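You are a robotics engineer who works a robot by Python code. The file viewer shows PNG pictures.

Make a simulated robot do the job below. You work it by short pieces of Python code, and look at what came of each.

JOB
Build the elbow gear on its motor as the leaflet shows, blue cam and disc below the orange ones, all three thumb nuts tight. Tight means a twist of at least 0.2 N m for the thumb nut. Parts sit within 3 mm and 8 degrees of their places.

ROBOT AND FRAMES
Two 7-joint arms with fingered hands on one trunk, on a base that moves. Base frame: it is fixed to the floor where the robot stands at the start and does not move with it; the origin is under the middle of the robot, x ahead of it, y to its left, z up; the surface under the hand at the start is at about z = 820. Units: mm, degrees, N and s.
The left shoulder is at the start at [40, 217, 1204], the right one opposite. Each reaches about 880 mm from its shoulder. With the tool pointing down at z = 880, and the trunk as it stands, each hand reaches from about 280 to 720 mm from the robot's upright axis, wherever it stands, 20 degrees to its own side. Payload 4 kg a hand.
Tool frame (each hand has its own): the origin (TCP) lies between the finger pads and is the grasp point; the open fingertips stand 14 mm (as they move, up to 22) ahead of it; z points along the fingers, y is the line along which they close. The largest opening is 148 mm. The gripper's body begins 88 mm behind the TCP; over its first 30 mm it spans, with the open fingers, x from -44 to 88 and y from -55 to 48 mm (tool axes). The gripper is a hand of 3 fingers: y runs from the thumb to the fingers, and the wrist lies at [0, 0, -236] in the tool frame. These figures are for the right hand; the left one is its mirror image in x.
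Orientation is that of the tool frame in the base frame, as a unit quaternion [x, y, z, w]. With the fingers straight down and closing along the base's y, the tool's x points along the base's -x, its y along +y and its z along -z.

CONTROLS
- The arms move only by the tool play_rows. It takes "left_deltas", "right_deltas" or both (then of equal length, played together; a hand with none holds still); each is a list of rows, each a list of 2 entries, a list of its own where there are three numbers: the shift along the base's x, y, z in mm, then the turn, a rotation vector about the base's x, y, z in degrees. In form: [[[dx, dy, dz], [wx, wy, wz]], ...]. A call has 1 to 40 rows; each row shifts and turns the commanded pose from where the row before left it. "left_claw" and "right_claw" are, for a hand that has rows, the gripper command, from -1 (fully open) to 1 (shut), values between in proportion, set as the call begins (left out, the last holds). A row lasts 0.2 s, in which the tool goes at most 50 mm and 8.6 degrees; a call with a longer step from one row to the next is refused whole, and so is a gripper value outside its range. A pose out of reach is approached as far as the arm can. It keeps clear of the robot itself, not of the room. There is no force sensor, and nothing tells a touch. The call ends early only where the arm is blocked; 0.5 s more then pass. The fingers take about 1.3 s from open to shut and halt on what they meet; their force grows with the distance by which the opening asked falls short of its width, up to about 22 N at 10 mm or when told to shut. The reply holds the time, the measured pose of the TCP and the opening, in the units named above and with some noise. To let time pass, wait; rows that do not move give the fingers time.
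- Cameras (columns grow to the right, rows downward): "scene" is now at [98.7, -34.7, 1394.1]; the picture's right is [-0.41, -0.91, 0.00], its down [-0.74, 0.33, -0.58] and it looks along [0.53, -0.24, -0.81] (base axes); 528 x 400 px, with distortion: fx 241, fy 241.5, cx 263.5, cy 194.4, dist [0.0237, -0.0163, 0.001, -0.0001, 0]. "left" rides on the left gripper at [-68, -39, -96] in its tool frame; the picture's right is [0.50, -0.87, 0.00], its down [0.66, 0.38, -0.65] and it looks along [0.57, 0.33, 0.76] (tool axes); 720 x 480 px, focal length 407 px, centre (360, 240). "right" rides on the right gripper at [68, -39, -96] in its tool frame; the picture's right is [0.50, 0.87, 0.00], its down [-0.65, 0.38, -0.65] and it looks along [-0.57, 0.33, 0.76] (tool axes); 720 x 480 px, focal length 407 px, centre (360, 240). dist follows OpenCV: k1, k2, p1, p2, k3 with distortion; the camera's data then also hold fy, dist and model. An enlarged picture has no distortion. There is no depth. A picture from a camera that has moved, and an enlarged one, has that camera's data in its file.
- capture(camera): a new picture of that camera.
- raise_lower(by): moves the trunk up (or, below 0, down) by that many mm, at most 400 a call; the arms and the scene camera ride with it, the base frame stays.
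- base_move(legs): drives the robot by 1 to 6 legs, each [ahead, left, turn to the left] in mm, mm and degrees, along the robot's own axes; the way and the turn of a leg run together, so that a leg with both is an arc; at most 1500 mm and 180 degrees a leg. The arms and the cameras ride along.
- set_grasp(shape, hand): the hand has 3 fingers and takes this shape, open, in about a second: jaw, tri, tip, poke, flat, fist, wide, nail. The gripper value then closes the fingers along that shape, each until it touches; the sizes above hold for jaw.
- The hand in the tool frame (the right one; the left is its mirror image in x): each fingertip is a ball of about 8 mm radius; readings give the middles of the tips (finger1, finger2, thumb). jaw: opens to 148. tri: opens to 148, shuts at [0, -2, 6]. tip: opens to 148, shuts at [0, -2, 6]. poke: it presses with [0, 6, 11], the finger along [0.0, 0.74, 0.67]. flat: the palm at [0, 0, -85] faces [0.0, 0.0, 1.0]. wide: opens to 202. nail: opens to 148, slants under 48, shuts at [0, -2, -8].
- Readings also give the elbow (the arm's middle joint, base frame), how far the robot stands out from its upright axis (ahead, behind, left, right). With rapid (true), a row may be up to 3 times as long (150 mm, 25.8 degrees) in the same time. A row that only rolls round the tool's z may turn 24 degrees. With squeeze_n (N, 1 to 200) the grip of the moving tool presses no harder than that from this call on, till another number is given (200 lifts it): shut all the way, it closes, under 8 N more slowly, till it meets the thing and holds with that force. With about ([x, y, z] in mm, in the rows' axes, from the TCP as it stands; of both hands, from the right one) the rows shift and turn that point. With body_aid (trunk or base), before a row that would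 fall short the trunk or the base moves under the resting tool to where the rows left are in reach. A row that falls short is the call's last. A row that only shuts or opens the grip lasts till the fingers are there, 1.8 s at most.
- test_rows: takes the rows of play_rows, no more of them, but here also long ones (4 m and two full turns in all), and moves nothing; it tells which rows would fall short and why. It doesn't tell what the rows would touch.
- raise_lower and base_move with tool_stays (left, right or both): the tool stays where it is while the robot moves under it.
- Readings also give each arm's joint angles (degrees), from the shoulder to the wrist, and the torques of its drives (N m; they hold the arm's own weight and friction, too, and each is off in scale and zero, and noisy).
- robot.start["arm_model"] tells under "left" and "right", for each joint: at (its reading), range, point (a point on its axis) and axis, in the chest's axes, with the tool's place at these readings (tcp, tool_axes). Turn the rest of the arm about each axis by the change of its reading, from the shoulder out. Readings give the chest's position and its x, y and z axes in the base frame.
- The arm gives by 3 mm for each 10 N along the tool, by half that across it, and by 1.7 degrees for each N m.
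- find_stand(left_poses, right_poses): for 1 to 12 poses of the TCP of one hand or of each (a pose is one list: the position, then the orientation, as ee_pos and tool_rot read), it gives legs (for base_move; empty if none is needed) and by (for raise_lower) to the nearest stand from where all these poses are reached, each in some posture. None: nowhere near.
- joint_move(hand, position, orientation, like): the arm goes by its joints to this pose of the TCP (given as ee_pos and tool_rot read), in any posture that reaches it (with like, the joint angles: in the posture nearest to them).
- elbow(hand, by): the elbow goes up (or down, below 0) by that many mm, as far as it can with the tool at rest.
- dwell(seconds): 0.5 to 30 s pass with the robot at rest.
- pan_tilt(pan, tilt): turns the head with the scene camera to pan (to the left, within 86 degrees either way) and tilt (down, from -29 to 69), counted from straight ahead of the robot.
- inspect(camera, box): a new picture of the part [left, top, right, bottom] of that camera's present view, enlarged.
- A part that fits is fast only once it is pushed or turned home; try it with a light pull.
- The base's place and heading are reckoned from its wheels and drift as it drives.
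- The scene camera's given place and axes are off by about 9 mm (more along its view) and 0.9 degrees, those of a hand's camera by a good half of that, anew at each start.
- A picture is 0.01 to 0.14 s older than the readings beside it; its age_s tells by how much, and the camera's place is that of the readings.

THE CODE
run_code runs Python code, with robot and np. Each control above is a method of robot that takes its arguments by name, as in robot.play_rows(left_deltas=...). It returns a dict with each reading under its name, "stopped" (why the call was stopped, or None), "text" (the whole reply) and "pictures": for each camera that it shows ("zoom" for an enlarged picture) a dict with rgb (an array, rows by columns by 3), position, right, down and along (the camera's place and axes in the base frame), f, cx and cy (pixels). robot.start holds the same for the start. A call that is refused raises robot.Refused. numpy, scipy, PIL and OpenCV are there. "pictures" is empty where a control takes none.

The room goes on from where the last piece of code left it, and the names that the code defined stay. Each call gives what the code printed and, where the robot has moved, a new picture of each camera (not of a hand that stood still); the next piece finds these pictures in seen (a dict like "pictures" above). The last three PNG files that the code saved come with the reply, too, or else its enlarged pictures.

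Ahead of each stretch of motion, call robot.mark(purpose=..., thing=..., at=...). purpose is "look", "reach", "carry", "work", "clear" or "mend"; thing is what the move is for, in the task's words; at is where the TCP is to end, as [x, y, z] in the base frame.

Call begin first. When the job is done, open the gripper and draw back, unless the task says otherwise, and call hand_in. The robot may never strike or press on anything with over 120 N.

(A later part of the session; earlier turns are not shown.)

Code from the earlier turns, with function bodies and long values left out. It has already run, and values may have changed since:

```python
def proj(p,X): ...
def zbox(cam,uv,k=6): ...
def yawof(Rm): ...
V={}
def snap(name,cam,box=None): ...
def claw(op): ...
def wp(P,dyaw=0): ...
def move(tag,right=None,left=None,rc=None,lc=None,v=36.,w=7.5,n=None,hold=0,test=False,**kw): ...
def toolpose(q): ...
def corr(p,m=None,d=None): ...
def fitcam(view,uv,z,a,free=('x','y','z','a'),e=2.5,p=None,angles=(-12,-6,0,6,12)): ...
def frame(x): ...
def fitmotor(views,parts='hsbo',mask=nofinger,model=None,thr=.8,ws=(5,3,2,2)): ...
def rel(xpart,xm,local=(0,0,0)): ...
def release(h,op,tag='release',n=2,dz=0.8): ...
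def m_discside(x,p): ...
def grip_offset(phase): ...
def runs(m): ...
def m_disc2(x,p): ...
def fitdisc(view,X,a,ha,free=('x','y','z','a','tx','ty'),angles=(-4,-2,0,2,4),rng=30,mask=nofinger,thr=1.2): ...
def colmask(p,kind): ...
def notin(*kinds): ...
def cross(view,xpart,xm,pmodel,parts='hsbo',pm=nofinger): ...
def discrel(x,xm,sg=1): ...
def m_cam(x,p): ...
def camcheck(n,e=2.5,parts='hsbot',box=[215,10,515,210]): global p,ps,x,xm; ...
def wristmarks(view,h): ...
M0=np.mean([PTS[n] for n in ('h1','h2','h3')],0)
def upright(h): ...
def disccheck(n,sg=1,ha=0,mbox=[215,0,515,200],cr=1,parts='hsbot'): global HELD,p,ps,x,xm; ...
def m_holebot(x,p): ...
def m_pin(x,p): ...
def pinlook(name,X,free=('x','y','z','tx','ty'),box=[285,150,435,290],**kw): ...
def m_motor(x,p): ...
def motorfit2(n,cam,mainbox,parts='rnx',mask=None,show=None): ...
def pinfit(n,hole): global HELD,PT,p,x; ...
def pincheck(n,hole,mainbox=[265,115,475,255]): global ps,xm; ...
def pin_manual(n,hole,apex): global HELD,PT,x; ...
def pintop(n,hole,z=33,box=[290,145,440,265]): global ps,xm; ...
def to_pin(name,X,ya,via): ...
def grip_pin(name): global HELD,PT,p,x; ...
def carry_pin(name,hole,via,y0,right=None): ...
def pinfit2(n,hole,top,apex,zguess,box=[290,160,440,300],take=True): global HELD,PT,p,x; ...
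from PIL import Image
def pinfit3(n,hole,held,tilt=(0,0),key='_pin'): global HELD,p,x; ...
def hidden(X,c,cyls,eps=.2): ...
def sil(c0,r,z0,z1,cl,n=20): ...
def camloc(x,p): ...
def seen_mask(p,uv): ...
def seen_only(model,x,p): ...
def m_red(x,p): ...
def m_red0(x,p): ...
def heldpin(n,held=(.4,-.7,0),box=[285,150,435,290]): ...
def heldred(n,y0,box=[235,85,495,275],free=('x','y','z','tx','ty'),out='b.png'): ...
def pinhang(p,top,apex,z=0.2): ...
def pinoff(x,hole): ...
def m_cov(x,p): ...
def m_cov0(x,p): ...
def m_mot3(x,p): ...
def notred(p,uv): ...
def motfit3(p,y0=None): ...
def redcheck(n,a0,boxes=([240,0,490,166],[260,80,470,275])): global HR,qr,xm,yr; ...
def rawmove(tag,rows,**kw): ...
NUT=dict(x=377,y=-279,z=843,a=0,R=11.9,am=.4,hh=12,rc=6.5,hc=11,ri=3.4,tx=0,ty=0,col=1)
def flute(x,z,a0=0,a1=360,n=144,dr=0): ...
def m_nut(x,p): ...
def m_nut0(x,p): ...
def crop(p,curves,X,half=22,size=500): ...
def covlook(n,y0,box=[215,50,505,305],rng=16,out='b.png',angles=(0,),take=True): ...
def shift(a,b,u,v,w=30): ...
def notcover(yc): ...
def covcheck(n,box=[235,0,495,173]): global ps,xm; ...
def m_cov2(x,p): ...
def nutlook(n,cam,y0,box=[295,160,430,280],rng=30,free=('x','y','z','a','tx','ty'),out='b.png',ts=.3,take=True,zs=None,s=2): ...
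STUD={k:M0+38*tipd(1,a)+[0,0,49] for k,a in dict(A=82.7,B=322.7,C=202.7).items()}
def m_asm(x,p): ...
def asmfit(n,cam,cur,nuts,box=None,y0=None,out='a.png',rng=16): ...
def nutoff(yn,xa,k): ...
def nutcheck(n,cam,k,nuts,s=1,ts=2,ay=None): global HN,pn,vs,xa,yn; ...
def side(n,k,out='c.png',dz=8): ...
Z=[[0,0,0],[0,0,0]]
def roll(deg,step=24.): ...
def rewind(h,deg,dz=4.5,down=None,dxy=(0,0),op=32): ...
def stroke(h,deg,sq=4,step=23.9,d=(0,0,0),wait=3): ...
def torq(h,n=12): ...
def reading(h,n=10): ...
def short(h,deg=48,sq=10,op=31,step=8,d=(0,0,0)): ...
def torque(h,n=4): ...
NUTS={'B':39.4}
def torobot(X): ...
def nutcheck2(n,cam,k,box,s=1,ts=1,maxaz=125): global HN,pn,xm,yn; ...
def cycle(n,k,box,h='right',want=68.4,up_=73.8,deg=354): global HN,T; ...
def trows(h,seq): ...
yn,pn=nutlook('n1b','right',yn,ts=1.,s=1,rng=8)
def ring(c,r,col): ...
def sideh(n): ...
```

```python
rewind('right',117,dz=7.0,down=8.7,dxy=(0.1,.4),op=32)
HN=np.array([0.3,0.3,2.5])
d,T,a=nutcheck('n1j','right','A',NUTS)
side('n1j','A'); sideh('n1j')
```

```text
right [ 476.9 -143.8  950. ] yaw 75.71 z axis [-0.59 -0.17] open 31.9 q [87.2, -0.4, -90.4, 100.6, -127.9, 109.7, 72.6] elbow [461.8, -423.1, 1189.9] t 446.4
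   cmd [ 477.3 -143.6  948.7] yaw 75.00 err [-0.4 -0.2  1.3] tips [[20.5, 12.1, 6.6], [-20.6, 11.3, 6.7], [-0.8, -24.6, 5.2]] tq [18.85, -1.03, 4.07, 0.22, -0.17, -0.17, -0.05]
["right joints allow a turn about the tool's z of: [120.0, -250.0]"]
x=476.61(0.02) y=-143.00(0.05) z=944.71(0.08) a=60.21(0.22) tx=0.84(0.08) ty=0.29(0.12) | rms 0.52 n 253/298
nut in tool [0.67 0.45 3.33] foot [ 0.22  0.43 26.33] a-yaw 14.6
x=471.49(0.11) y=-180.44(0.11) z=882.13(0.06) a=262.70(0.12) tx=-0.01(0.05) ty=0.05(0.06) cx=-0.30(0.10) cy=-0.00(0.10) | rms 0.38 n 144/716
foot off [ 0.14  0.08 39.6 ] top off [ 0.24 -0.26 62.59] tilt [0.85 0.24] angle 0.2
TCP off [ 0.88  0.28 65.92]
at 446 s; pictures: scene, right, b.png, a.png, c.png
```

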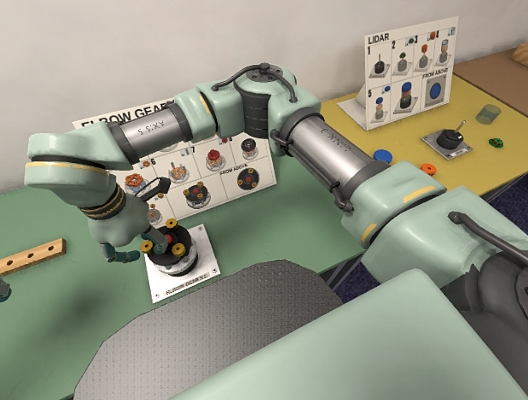

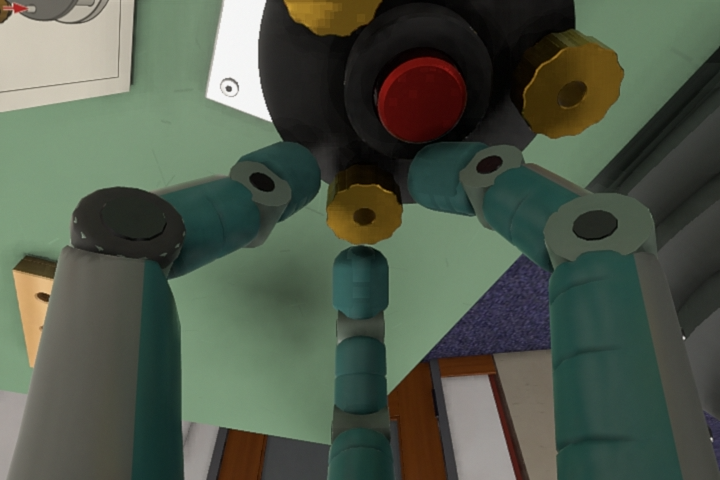

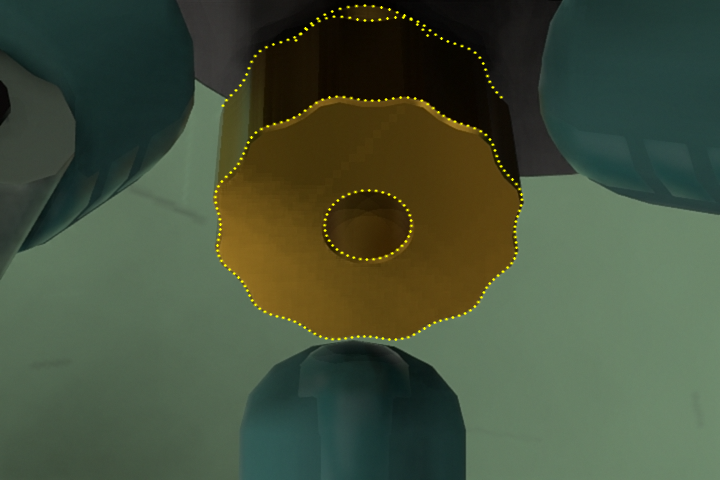

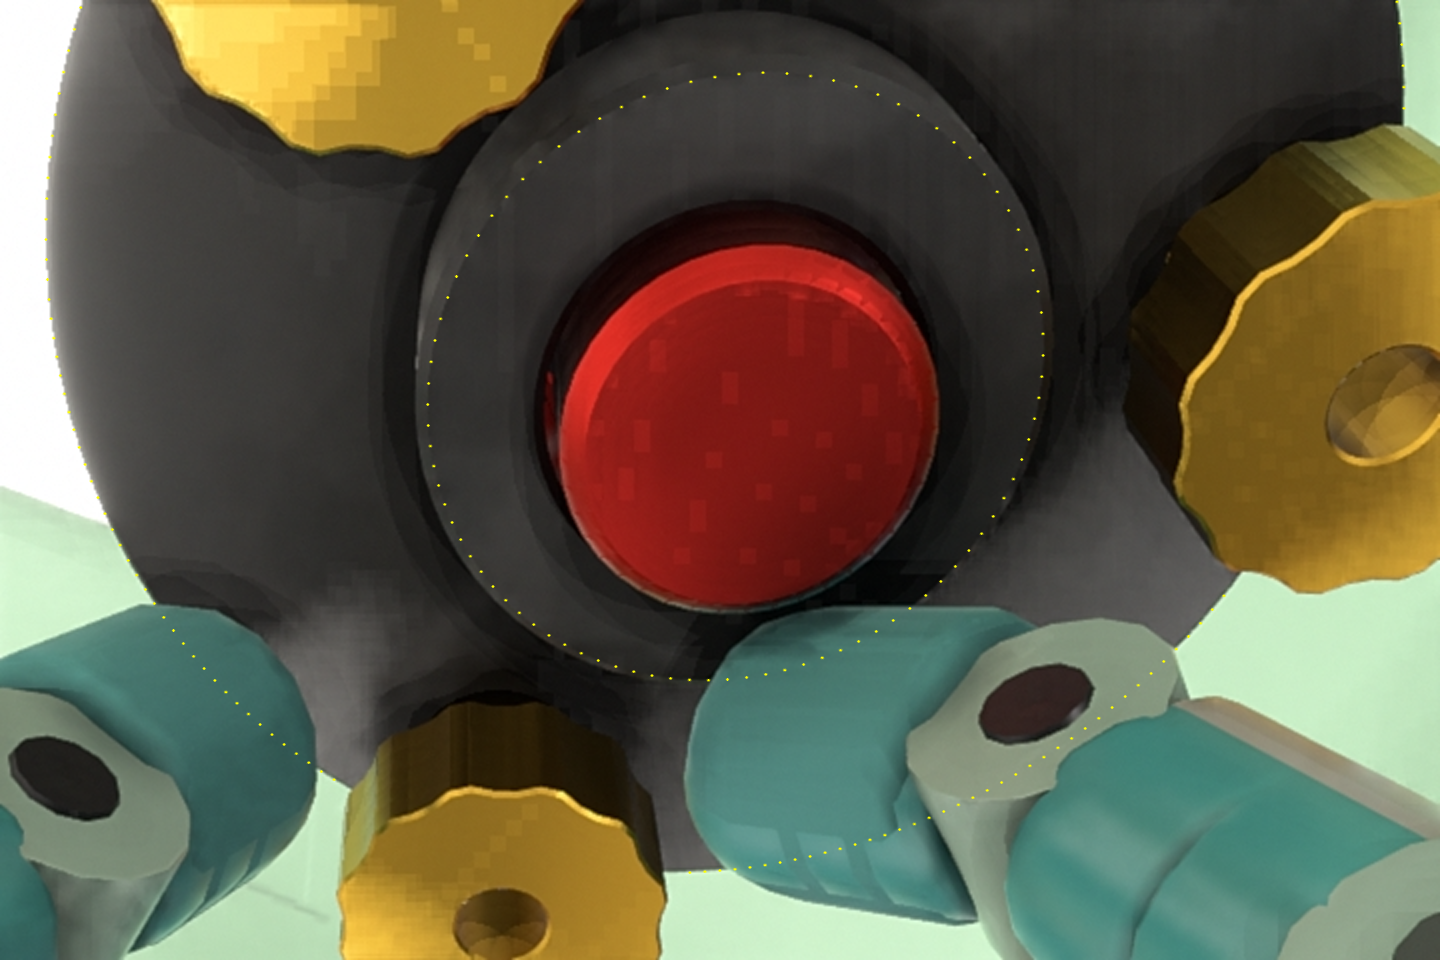

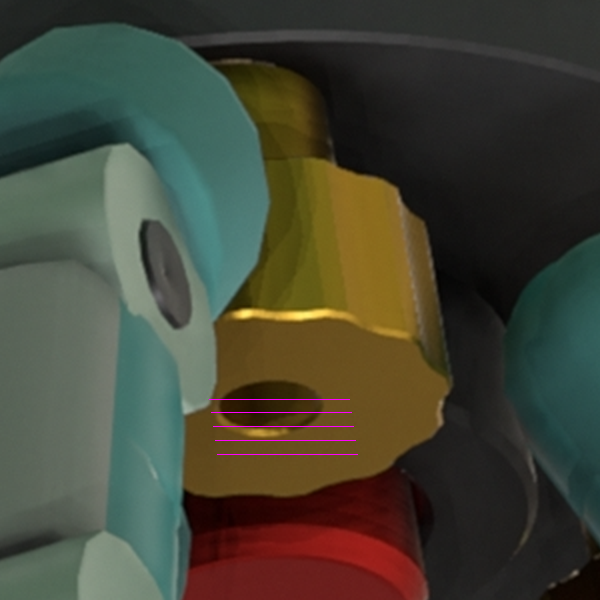

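```python
stroke('right',24,sq=10,step=6,d=(-.3,-.2,0),wait=3)
torque('right',2)
HN=np.array([0.3,0.3,2.3])
q=corr(snap('n1k_full','right')); Pt,Rt=toolpose(q); X=Pt+Rt@HN
yn,pn=nutlook('n1kn','right',dict(yn,x=X[0],y=X[1],z=X[2],a=yawof(Rt),tx=0,ty=0),ts=1,s=1); print('angle',yn['a']%30)
```

```text
right [ 477.7 -142.9  947.3] yaw 51.70 z axis [-0.36 -0.05] open 20.3 q [84.7, -0.3, -87.8, 100.8, -132.2, 113.9, 94.3] elbow [461.5, -423.0, 1174.5] t 449.2
   cmd [ 477.  -143.8  948.7] yaw 51.00 err [ 0.7  0.9 -1.4] tips [[15.4, 7.0, 4.9], [-14.8, 10.9, 5.9], [-0.5, -17.4, 6.0]] tq [19.61, -0.67, 4.29, 1.37, 0.43, 0.83, 0.2]
["right joints allow a turn about the tool's z of: [100.0, -280.0]"]
j7 [0.14, 0.22] mean 0.180 yaw [51.85 52.05] tips [[15.1, 7.9, 4.9], [-15.3, 10.2, 5.1], [-0.5, -17.4, 6.0]]
x=476.90(0.02) y=-143.69(0.08) z=944.45(0.11) a=51.15(0.30) tx=0.83(0.09) ty=-0.00(0.15) | rms 0.53 n 158/298
nut in tool [0.69 0.58 2.05] foot [ 0.25  0.67 25.05] a-yaw 29.2
angle 21.152082967313206
at 450 s; pictures: scene, right, b.png
```

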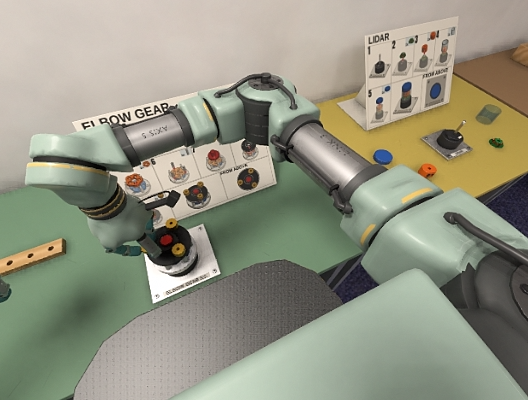

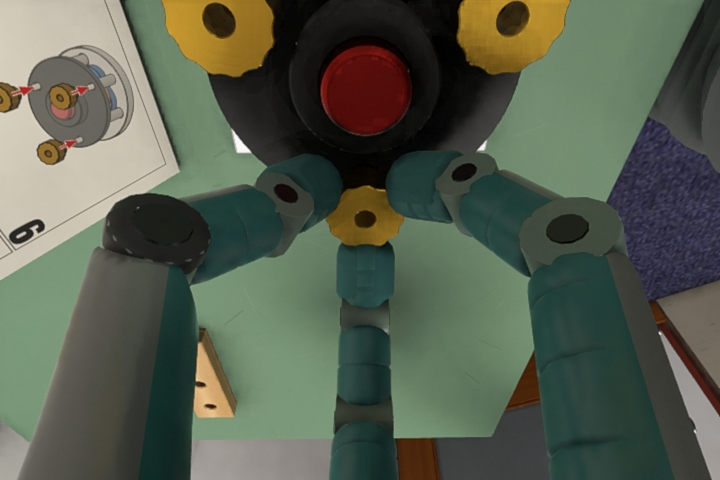

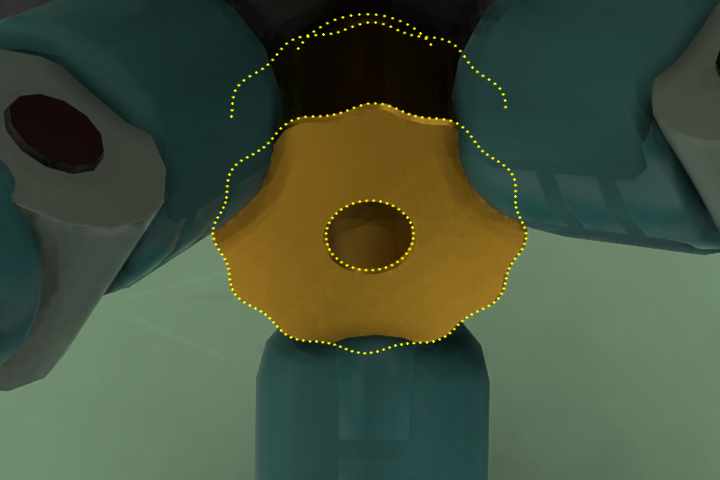

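```python
def ang(n):
    global yn,pn
    q=corr(snap(n+'_full','right')); Pt,Rt=toolpose(q); X=Pt+Rt@HN
    yn,pn=nutlook(n+'n','right',dict(yn,x=X[0],y=X[1],z=X[2],a=yawof(Rt),tx=0,ty=0),ts=1,s=1); print('angle',yn['a']%30)
rawmove('back',{'right':[Z]+roll(19)},right_claw=claw(31))
rawmove('stroke',{'right':[[[-.1,0,-.4],[0,0,0]]]+[Z]*2+roll(-8,4)+roll(-13,1.9)},squeeze_n=18,right_claw=1)
torque('right',1)
ang('n1l')
```

```text
right [ 477.1 -142.5  948.3] yaw 70.46 z axis [ 0.07 -0.09] open 30.2 q [86.3, -0.3, -89.4, 101.3, -130.1, 111.5, 77.5] elbow [459.0, -422.1, 1179.2] t 451.9
   cmd [ 477.  -143.8  948.7] yaw 70.00 err [ 0.1  1.3 -0.4] tips [[20.2, 12.0, 7.2], [-19.8, 11.9, 6.0], [-0.3, -22.8, 6.7]] tq [19.1, -0.05, 4.57, 0.86, -0.01, 0.11, 0.0]
["right joints allow a turn about the tool's z of: [120.0, -260.0]"]
right [ 476.8 -143.   945.4] yaw 49.80 z axis [-0.05  0.1 ] open 21.1 q [83.9, -0.1, -87.0, 101.4, -133.8, 115.0, 95.8] elbow [459.1, -426.1, 1166.8] t 455.1
   cmd [ 476.9 -143.8  948.3] yaw 49.00 err [-0.1  0.8 -2.9] tips [[16.4, 6.8, 4.3], [-13.0, 10.7, 5.1], [0.1, -16.9, 4.9]] tq [20.67, 0.44, 3.79, 0.75, 0.01, 0.7, 0.19]
["right joints allow a turn about the tool's z of: [100.0, -280.0]"]
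j7 [0.24] mean 0.240 yaw [50.05] tips [[14.1, 6.7, 5.6], [-14.1, 9.9, 5.4], [0.1, -16.9, 4.9]]
x=477.94(0.02) y=-142.43(0.08) z=945.94(0.11) a=46.30(0.30) tx=0.80(0.09) ty=-0.33(0.17) | rms 0.55 n 160/298
nut in tool [0.31 0.58 1.46] foot [ 0.    0.67 24.46] a-yaw 26.5
angle 16.299109114532257
at 456 s; pictures: scene, b.png
```

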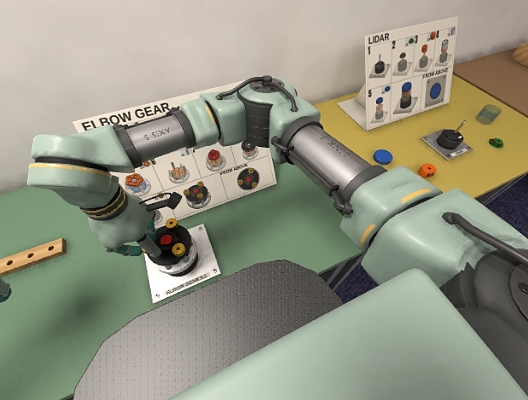

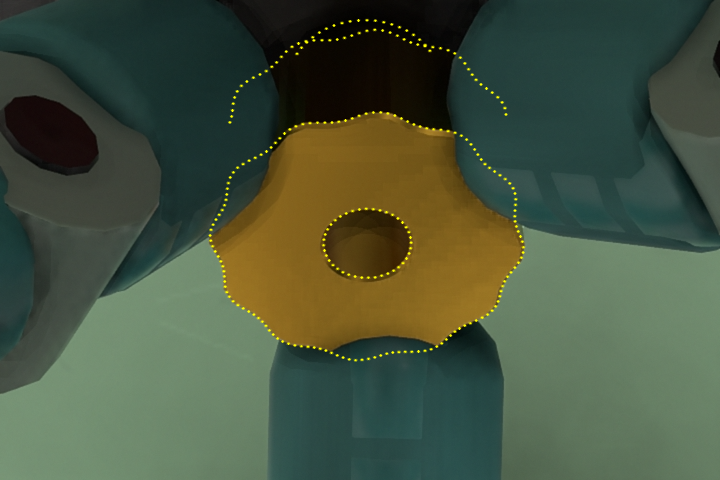

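```python
rawmove('tighten',{'right':roll(-9,1.15)},squeeze_n=18)
torque('right',1)
ang('n1m')
```

```text
right [ 476.3 -142.8  945.5] yaw 41.11 z axis [-0.28 -0.23] open 21.0 q [83.2, -0.5, -86.2, 100.9, -135.1, 116.9, 103.1] elbow [459.6, -420.3, 1164.4] t 457.5
   cmd [ 476.9 -143.8  948.3] yaw 40.00 err [-0.6  1.  -2.8] tips [[14.3, 9.2, 4.6], [-15.2, 7.2, 4.7], [0.1, -16.9, 4.9]] tq [19.42, -1.91, 4.69, 0.97, -0.17, 0.07, 0.3]
["right joints allow a turn about the tool's z of: [90.0, -290.0]"]
j7 [0.36] mean 0.360 yaw [41.11] tips [[14.3, 9.2, 4.6], [-15.2, 7.2, 4.7], [0.1, -16.9, 4.9]]
x=476.13(0.03) y=-142.91(0.07) z=944.87(0.11) a=37.20(0.29) tx=0.87(0.10) ty=-0.39(0.17) | rms 0.52 n 159/298
nut in tool [0.03 0.12 1.81] foot [-0.45  0.24 24.8 ] a-yaw 26.0
angle 7.198850432572719
at 458 s; pictures: scene, right, b.png
```

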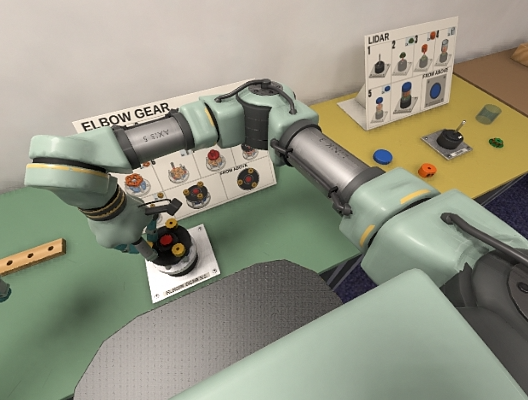

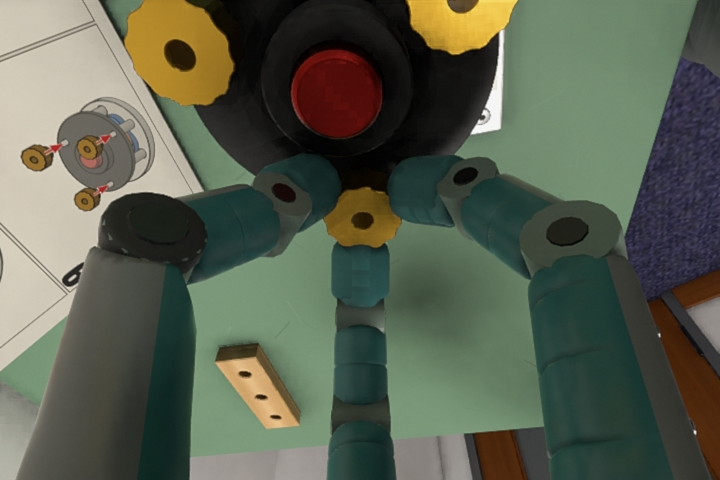

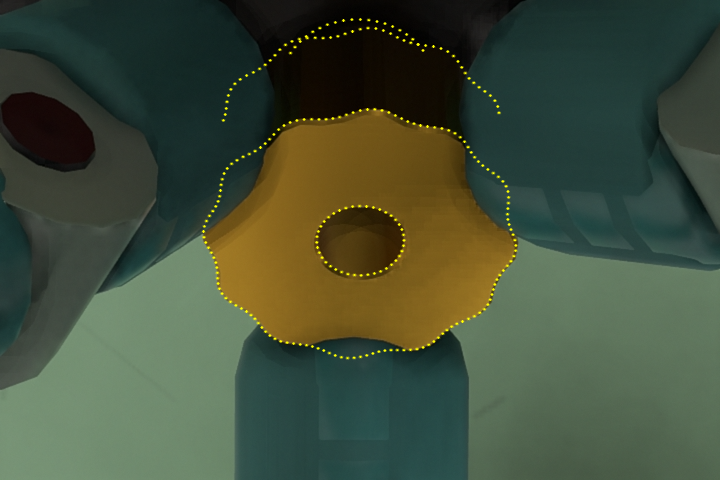

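```python
tg=[452,-300,1010]
robot.mark(purpose='clear',thing='third thumb nut',at=tg)
rawmove('open',{'right':[Z]},right_claw=claw(33))
path=[wp([476.9,-143.8,975],0),wp([472,-175,1000],5),wp(tg,20)]
move('t',right=path,test=True)
HN=np.array([0.1,0.2,1.9]); ang('n1n')
```

```text
right [ 477.4 -142.2  947.5] yaw 40.60 z axis [-0.32 -0.12] open 31.6 q [83.1, -0.5, -86.1, 100.9, -135.2, 117.0, 103.6] elbow [459.6, -420.3, 1164.4] t 459.4
   cmd [ 476.9 -143.8  948.3] yaw 40.00 err [ 0.5  1.6 -0.8] tips [[22.0, 11.7, 5.8], [-21.0, 12.1, 6.4], [0.3, -24.0, 5.8]] tq [19.52, -0.49, 4.2, 0.9, -0.03, 0.04, 0.02]
["right joints allow a turn about the tool's z of: [90.0, -290.0]"]
7 every row is in reach
right fingertips at the last pose, as now bent (base frame): [[432.0, -314.0, 1003.0], [450.0, -275.0, 1003.0], [474.0, -309.0, 1003.0]]
x=476.92(0.02) y=-142.72(0.06) z=944.57(0.08) a=38.24(0.22) tx=0.92(0.08) ty=-0.23(0.11) | rms 0.52 n 249/298
nut in tool [ 0.47 -0.17  1.94] foot [ 0.02  0.02 24.94] a-yaw 27.5
angle 8.235765746256732
at 459 s; pictures: scene, right, b.png
```

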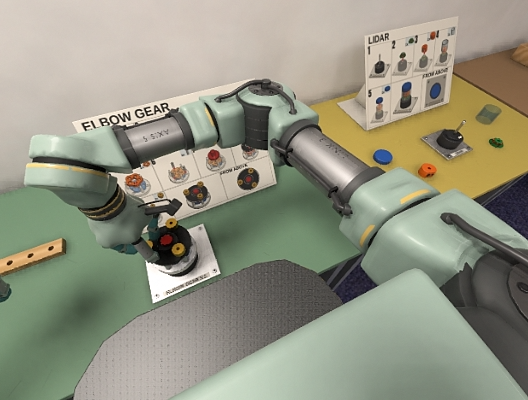

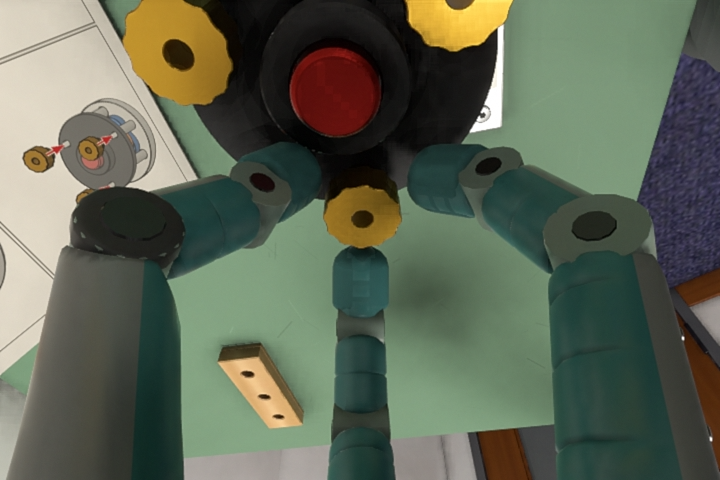

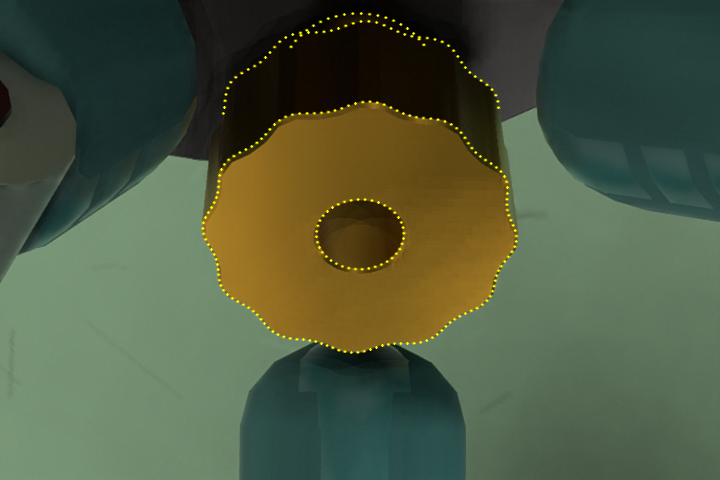

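```python
tg=[452,-300,1010]
move('clear',right=[wp([476.9,-143.8,980],0),wp([472,-175,1000],5),wp(tg,20)],v=26,rc=claw(33))
for c in ['right','left','scene']:
    q=corr(snap('fin'+c,c)); print(c,proj(q,M0+[0,0,45])[0])
side('fin','A')
Image.fromarray(snap('finsz','scene',zbox('scene',(170,250)))['rgb']).save('a.png')
uv=proj(corr(V['finright']),M0+[0,0,45])[0]
Image.fromarray(snap('finrz','right',zbox('right',uv,3))['rgb']).save('b.png')
```

```text
right [ 451.1 -299.6 1009.8] yaw 65.50 z axis [-0.19 -0.12] open 31.6 q [92.4, 24.7, -84.3, 122.7, -123.3, 116.1, 76.7] elbow [423.6, -577.2, 1221.4] t 461.7
   cmd [ 452. -300. 1010.] yaw 65.00 err [-0.9  0.4 -0.2] tips [[22.0, 11.7, 5.8], [-21.0, 12.1, 6.4], [0.3, -24.0, 5.8]]
["right joints allow a turn about the tool's z of: [130.0, -260.0]"]
right [308.01 283.51]
left [428.83 393.41]
scene [167.8  242.33]
at 462 s; pictures: scene, right, c.png, a.png, b.png
```

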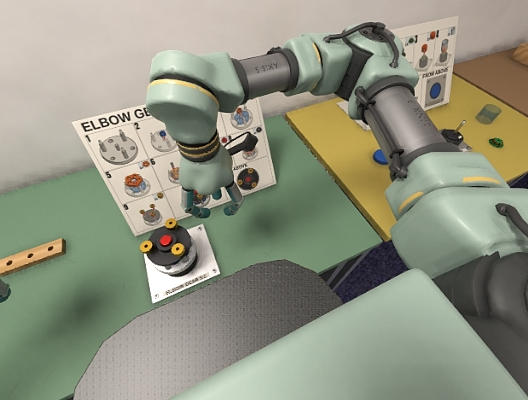

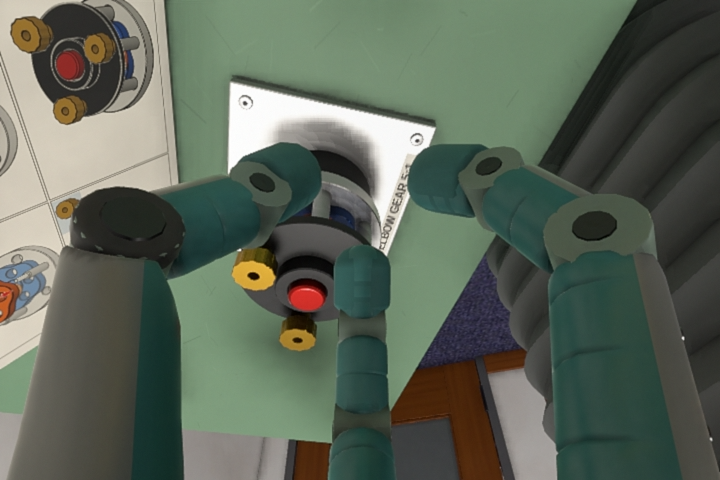

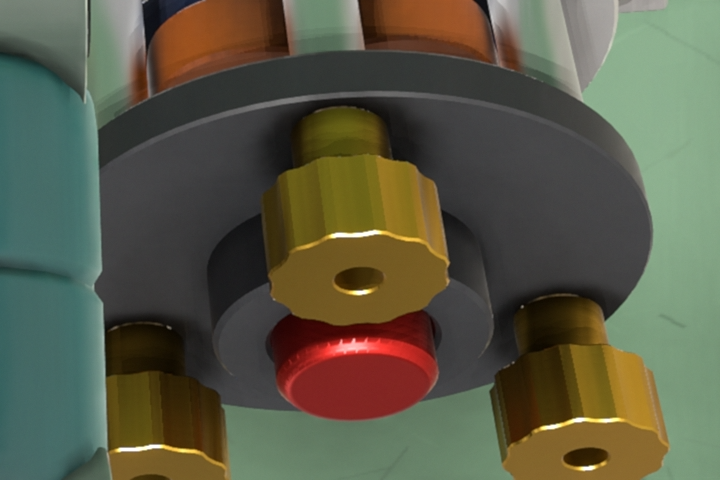

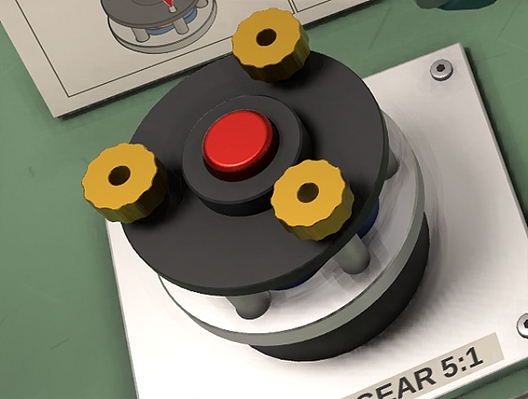

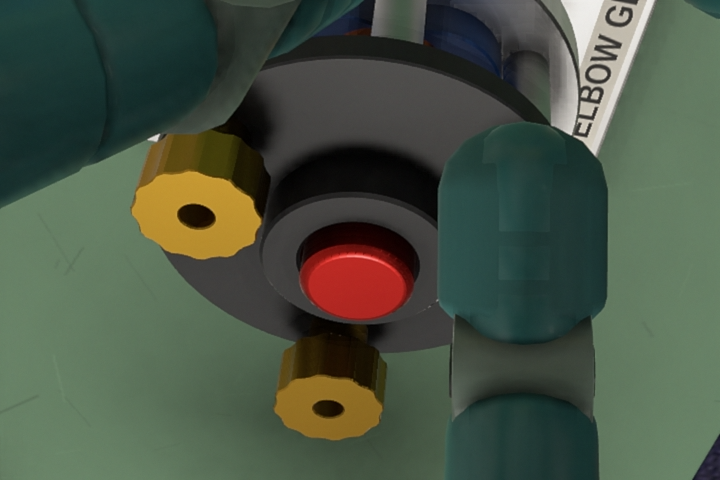

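```python
ims=[]
for cam,k,a0 in [('right','A',8.2),('right','B',29.7),('scene','A',8.2),('scene','B',29.7),('scene','C',12.5),('left','A',8.2)]:
    X=np.r_[STUD[k][:2],M0[2]+62.4]; uv=proj(corr(V['fin'+cam]),X)[0]
    try:
        y,p=nutlook('f'+cam+k,cam,dict(NUT,x=X[0],y=X[1],z=X[2],a=a0),box=zbox(cam,uv),rng=6,ts=.2,zs=.3,s=1,out='t.png')
        print('==',cam,k,'angle %.1f'%(y['a']%30),'was',a0,'off',np.round([y['x']-X[0],y['y']-X[1],y['z']-X[2]],1))
        ims.append(Image.open('t.png').resize((480,340)))
    except Exception as e: print(cam,k,e)
W=Image.new('RGB',(1440,680))
for i,m in enumerate(ims): W.paste(m,((i%3)*480,(i//3)*340))
W.save('a.png')
uv=proj(corr(V['finleft']),M0+[0,0,25])[0]
Image.fromarray(snap('finlz','left',zbox('left',uv,3.5))['rgb']).rotate(180).resize((1080,720),Image.LANCZOS).save('b.png')
Image.fromarray(snap('finlf','scene',[70,90,290,310])['rgb']).resize((900,900),Image.LANCZOS).save('c.png')
```

```text
x=476.86(0.03) y=-143.40(0.25) z=944.64(0.18) a=8.53(0.36) tx=0.61(0.13) ty=0.43(0.10) | rms 0.59 n 263/298
nut in tool [-154.81   41.49   63.79] foot [-155.06   41.74   86.78] a-yaw 3.1
== right A angle 8.5 was 8.2 off [-0.  -0.   0.7]
x=502.61(0.04) y=-203.12(0.17) z=943.88(0.16) a=29.63(0.28) tx=-0.13(0.10) ty=0.11(0.10) | rms 0.54 n 226/298
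nut in tool [-111.19   -6.74   64.73] foot [-111.23   -6.74   87.73] a-yaw 24.2
== right B angle 29.6 was 29.7 off [ 0.3  1.  -0.1]
x=477.24(0.19) y=-142.48(0.07) z=943.86(0.29) a=-22.02(0.64) tx=0.02(0.17) ty=0.06(0.17) | rms 0.29 n 256/298
scene A 'scene'
x=502.85(0.20) y=-203.13(0.04) z=944.04(0.29) a=-0.29(0.69) tx=-0.02(0.18) ty=0.03(0.17) | rms 0.26 n 260/298
scene B 'scene'
x=437.46(0.16) y=-194.94(0.04) z=943.93(0.29) a=-17.44(0.62) tx=-0.04(0.18) ty=0.11(0.17) | rms 0.29 n 253/298
scene C 'scene'
x=476.11(0.04) y=-142.88(0.37) z=944.62(0.21) a=7.77(0.54) tx=-0.83(0.12) ty=-0.04(0.13) | rms 0.61 n 281/298
nut in tool [224.39  62.99  73.89] foot [224.7   62.99  96.89] a-yaw 22.5
== left A angle 7.8 was 8.2 off [-0.8  0.5  0.6]
at 462 s; pictures: a.png, b.png, c.png
```

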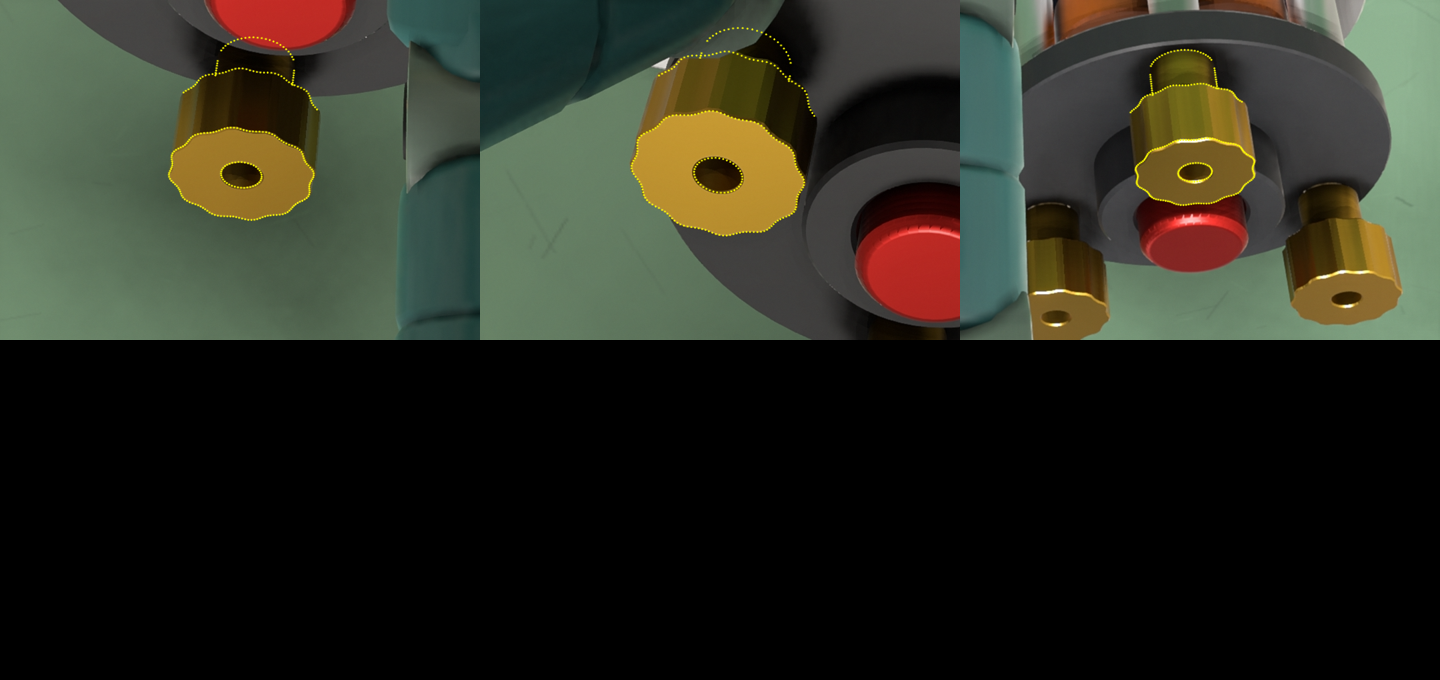

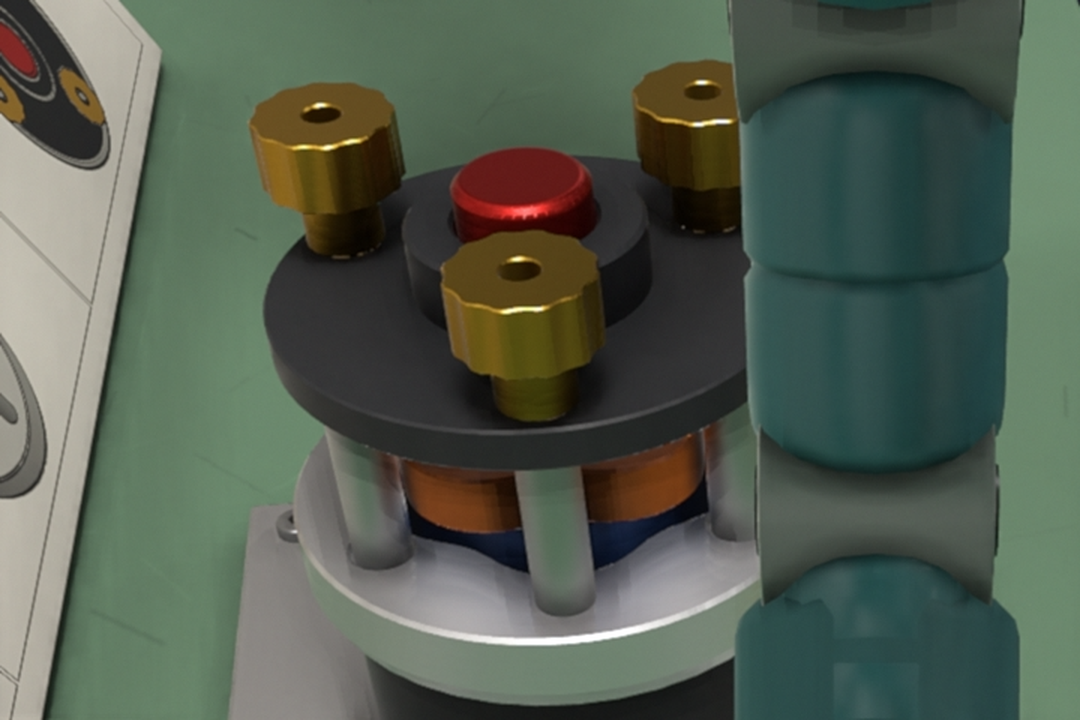

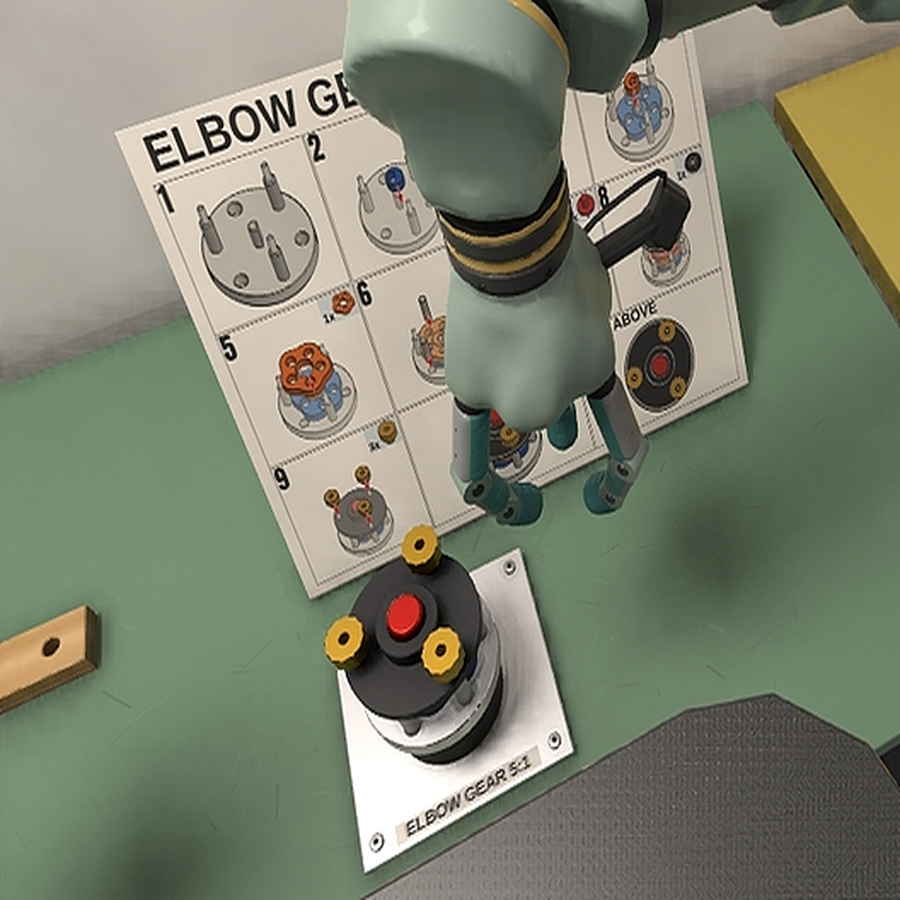

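```python
tg=[440,-385,1040]
robot.mark(purpose='clear',thing='elbow gear',at=tg)
move('back',right=[wp(tg,0)],v=30,rc=-1,hold=2)
Image.fromarray(snap('end','scene',zbox('scene',(170,250),4))['rgb']).resize((1056,800),Image.LANCZOS).save('a.png')
```

```text
right [ 440.6 -384.1 1037.7] yaw 65.35 z axis [-0.19 -0.12] open 146.0 q [95.9, 39.2, -82.3, 127.5, -119.5, 118.7, 66.2] elbow [365.3, -655.7, 1238.5] t 463.1
   cmd [ 440. -385. 1040.] yaw 65.00 err [ 0.6  0.9 -2.3] tips [[71.5, 41.3, 5.8], [-71.2, 41.3, 6.6], [-0.1, -83.3, 5.5]]
["right joints allow a turn about the tool's z of: [130.0, -240.0]"]
at 463 s; pictures: scene, right, a.png
```

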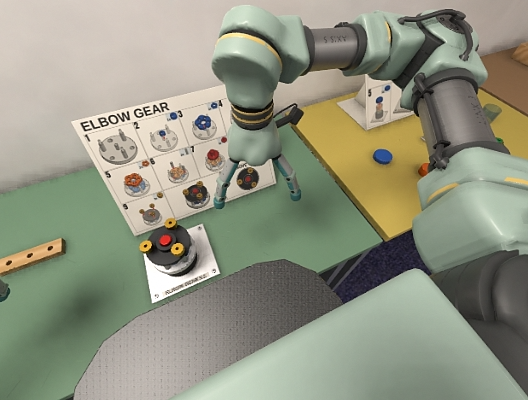

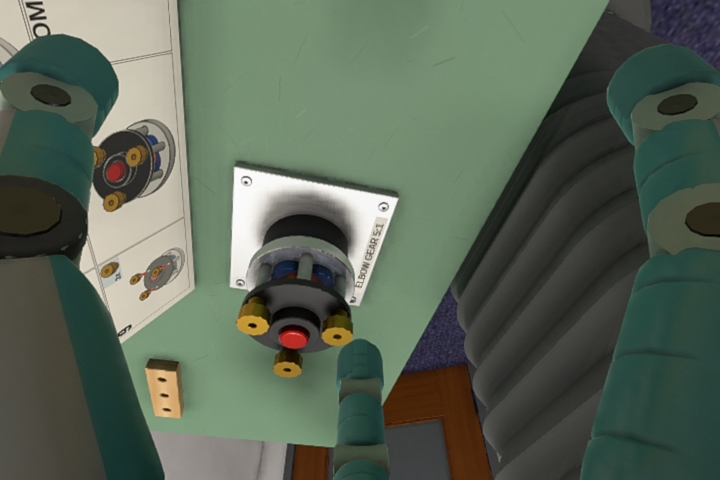

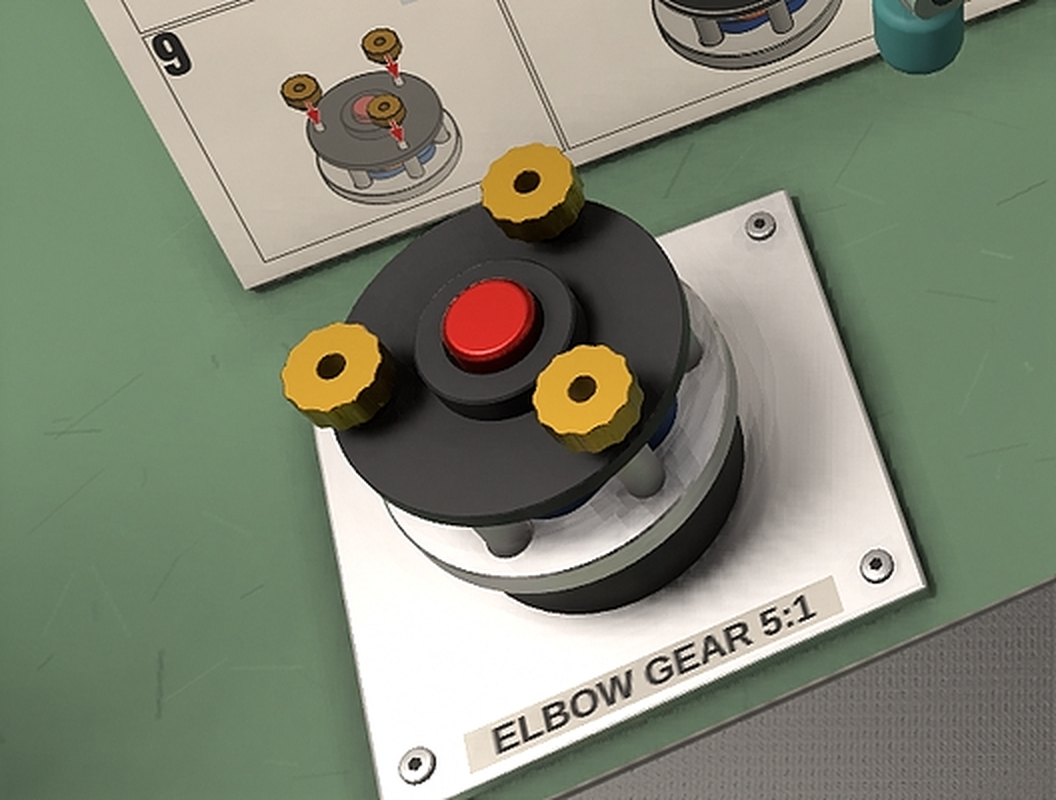

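Request:
hand_in()

```text
Handed in.
```

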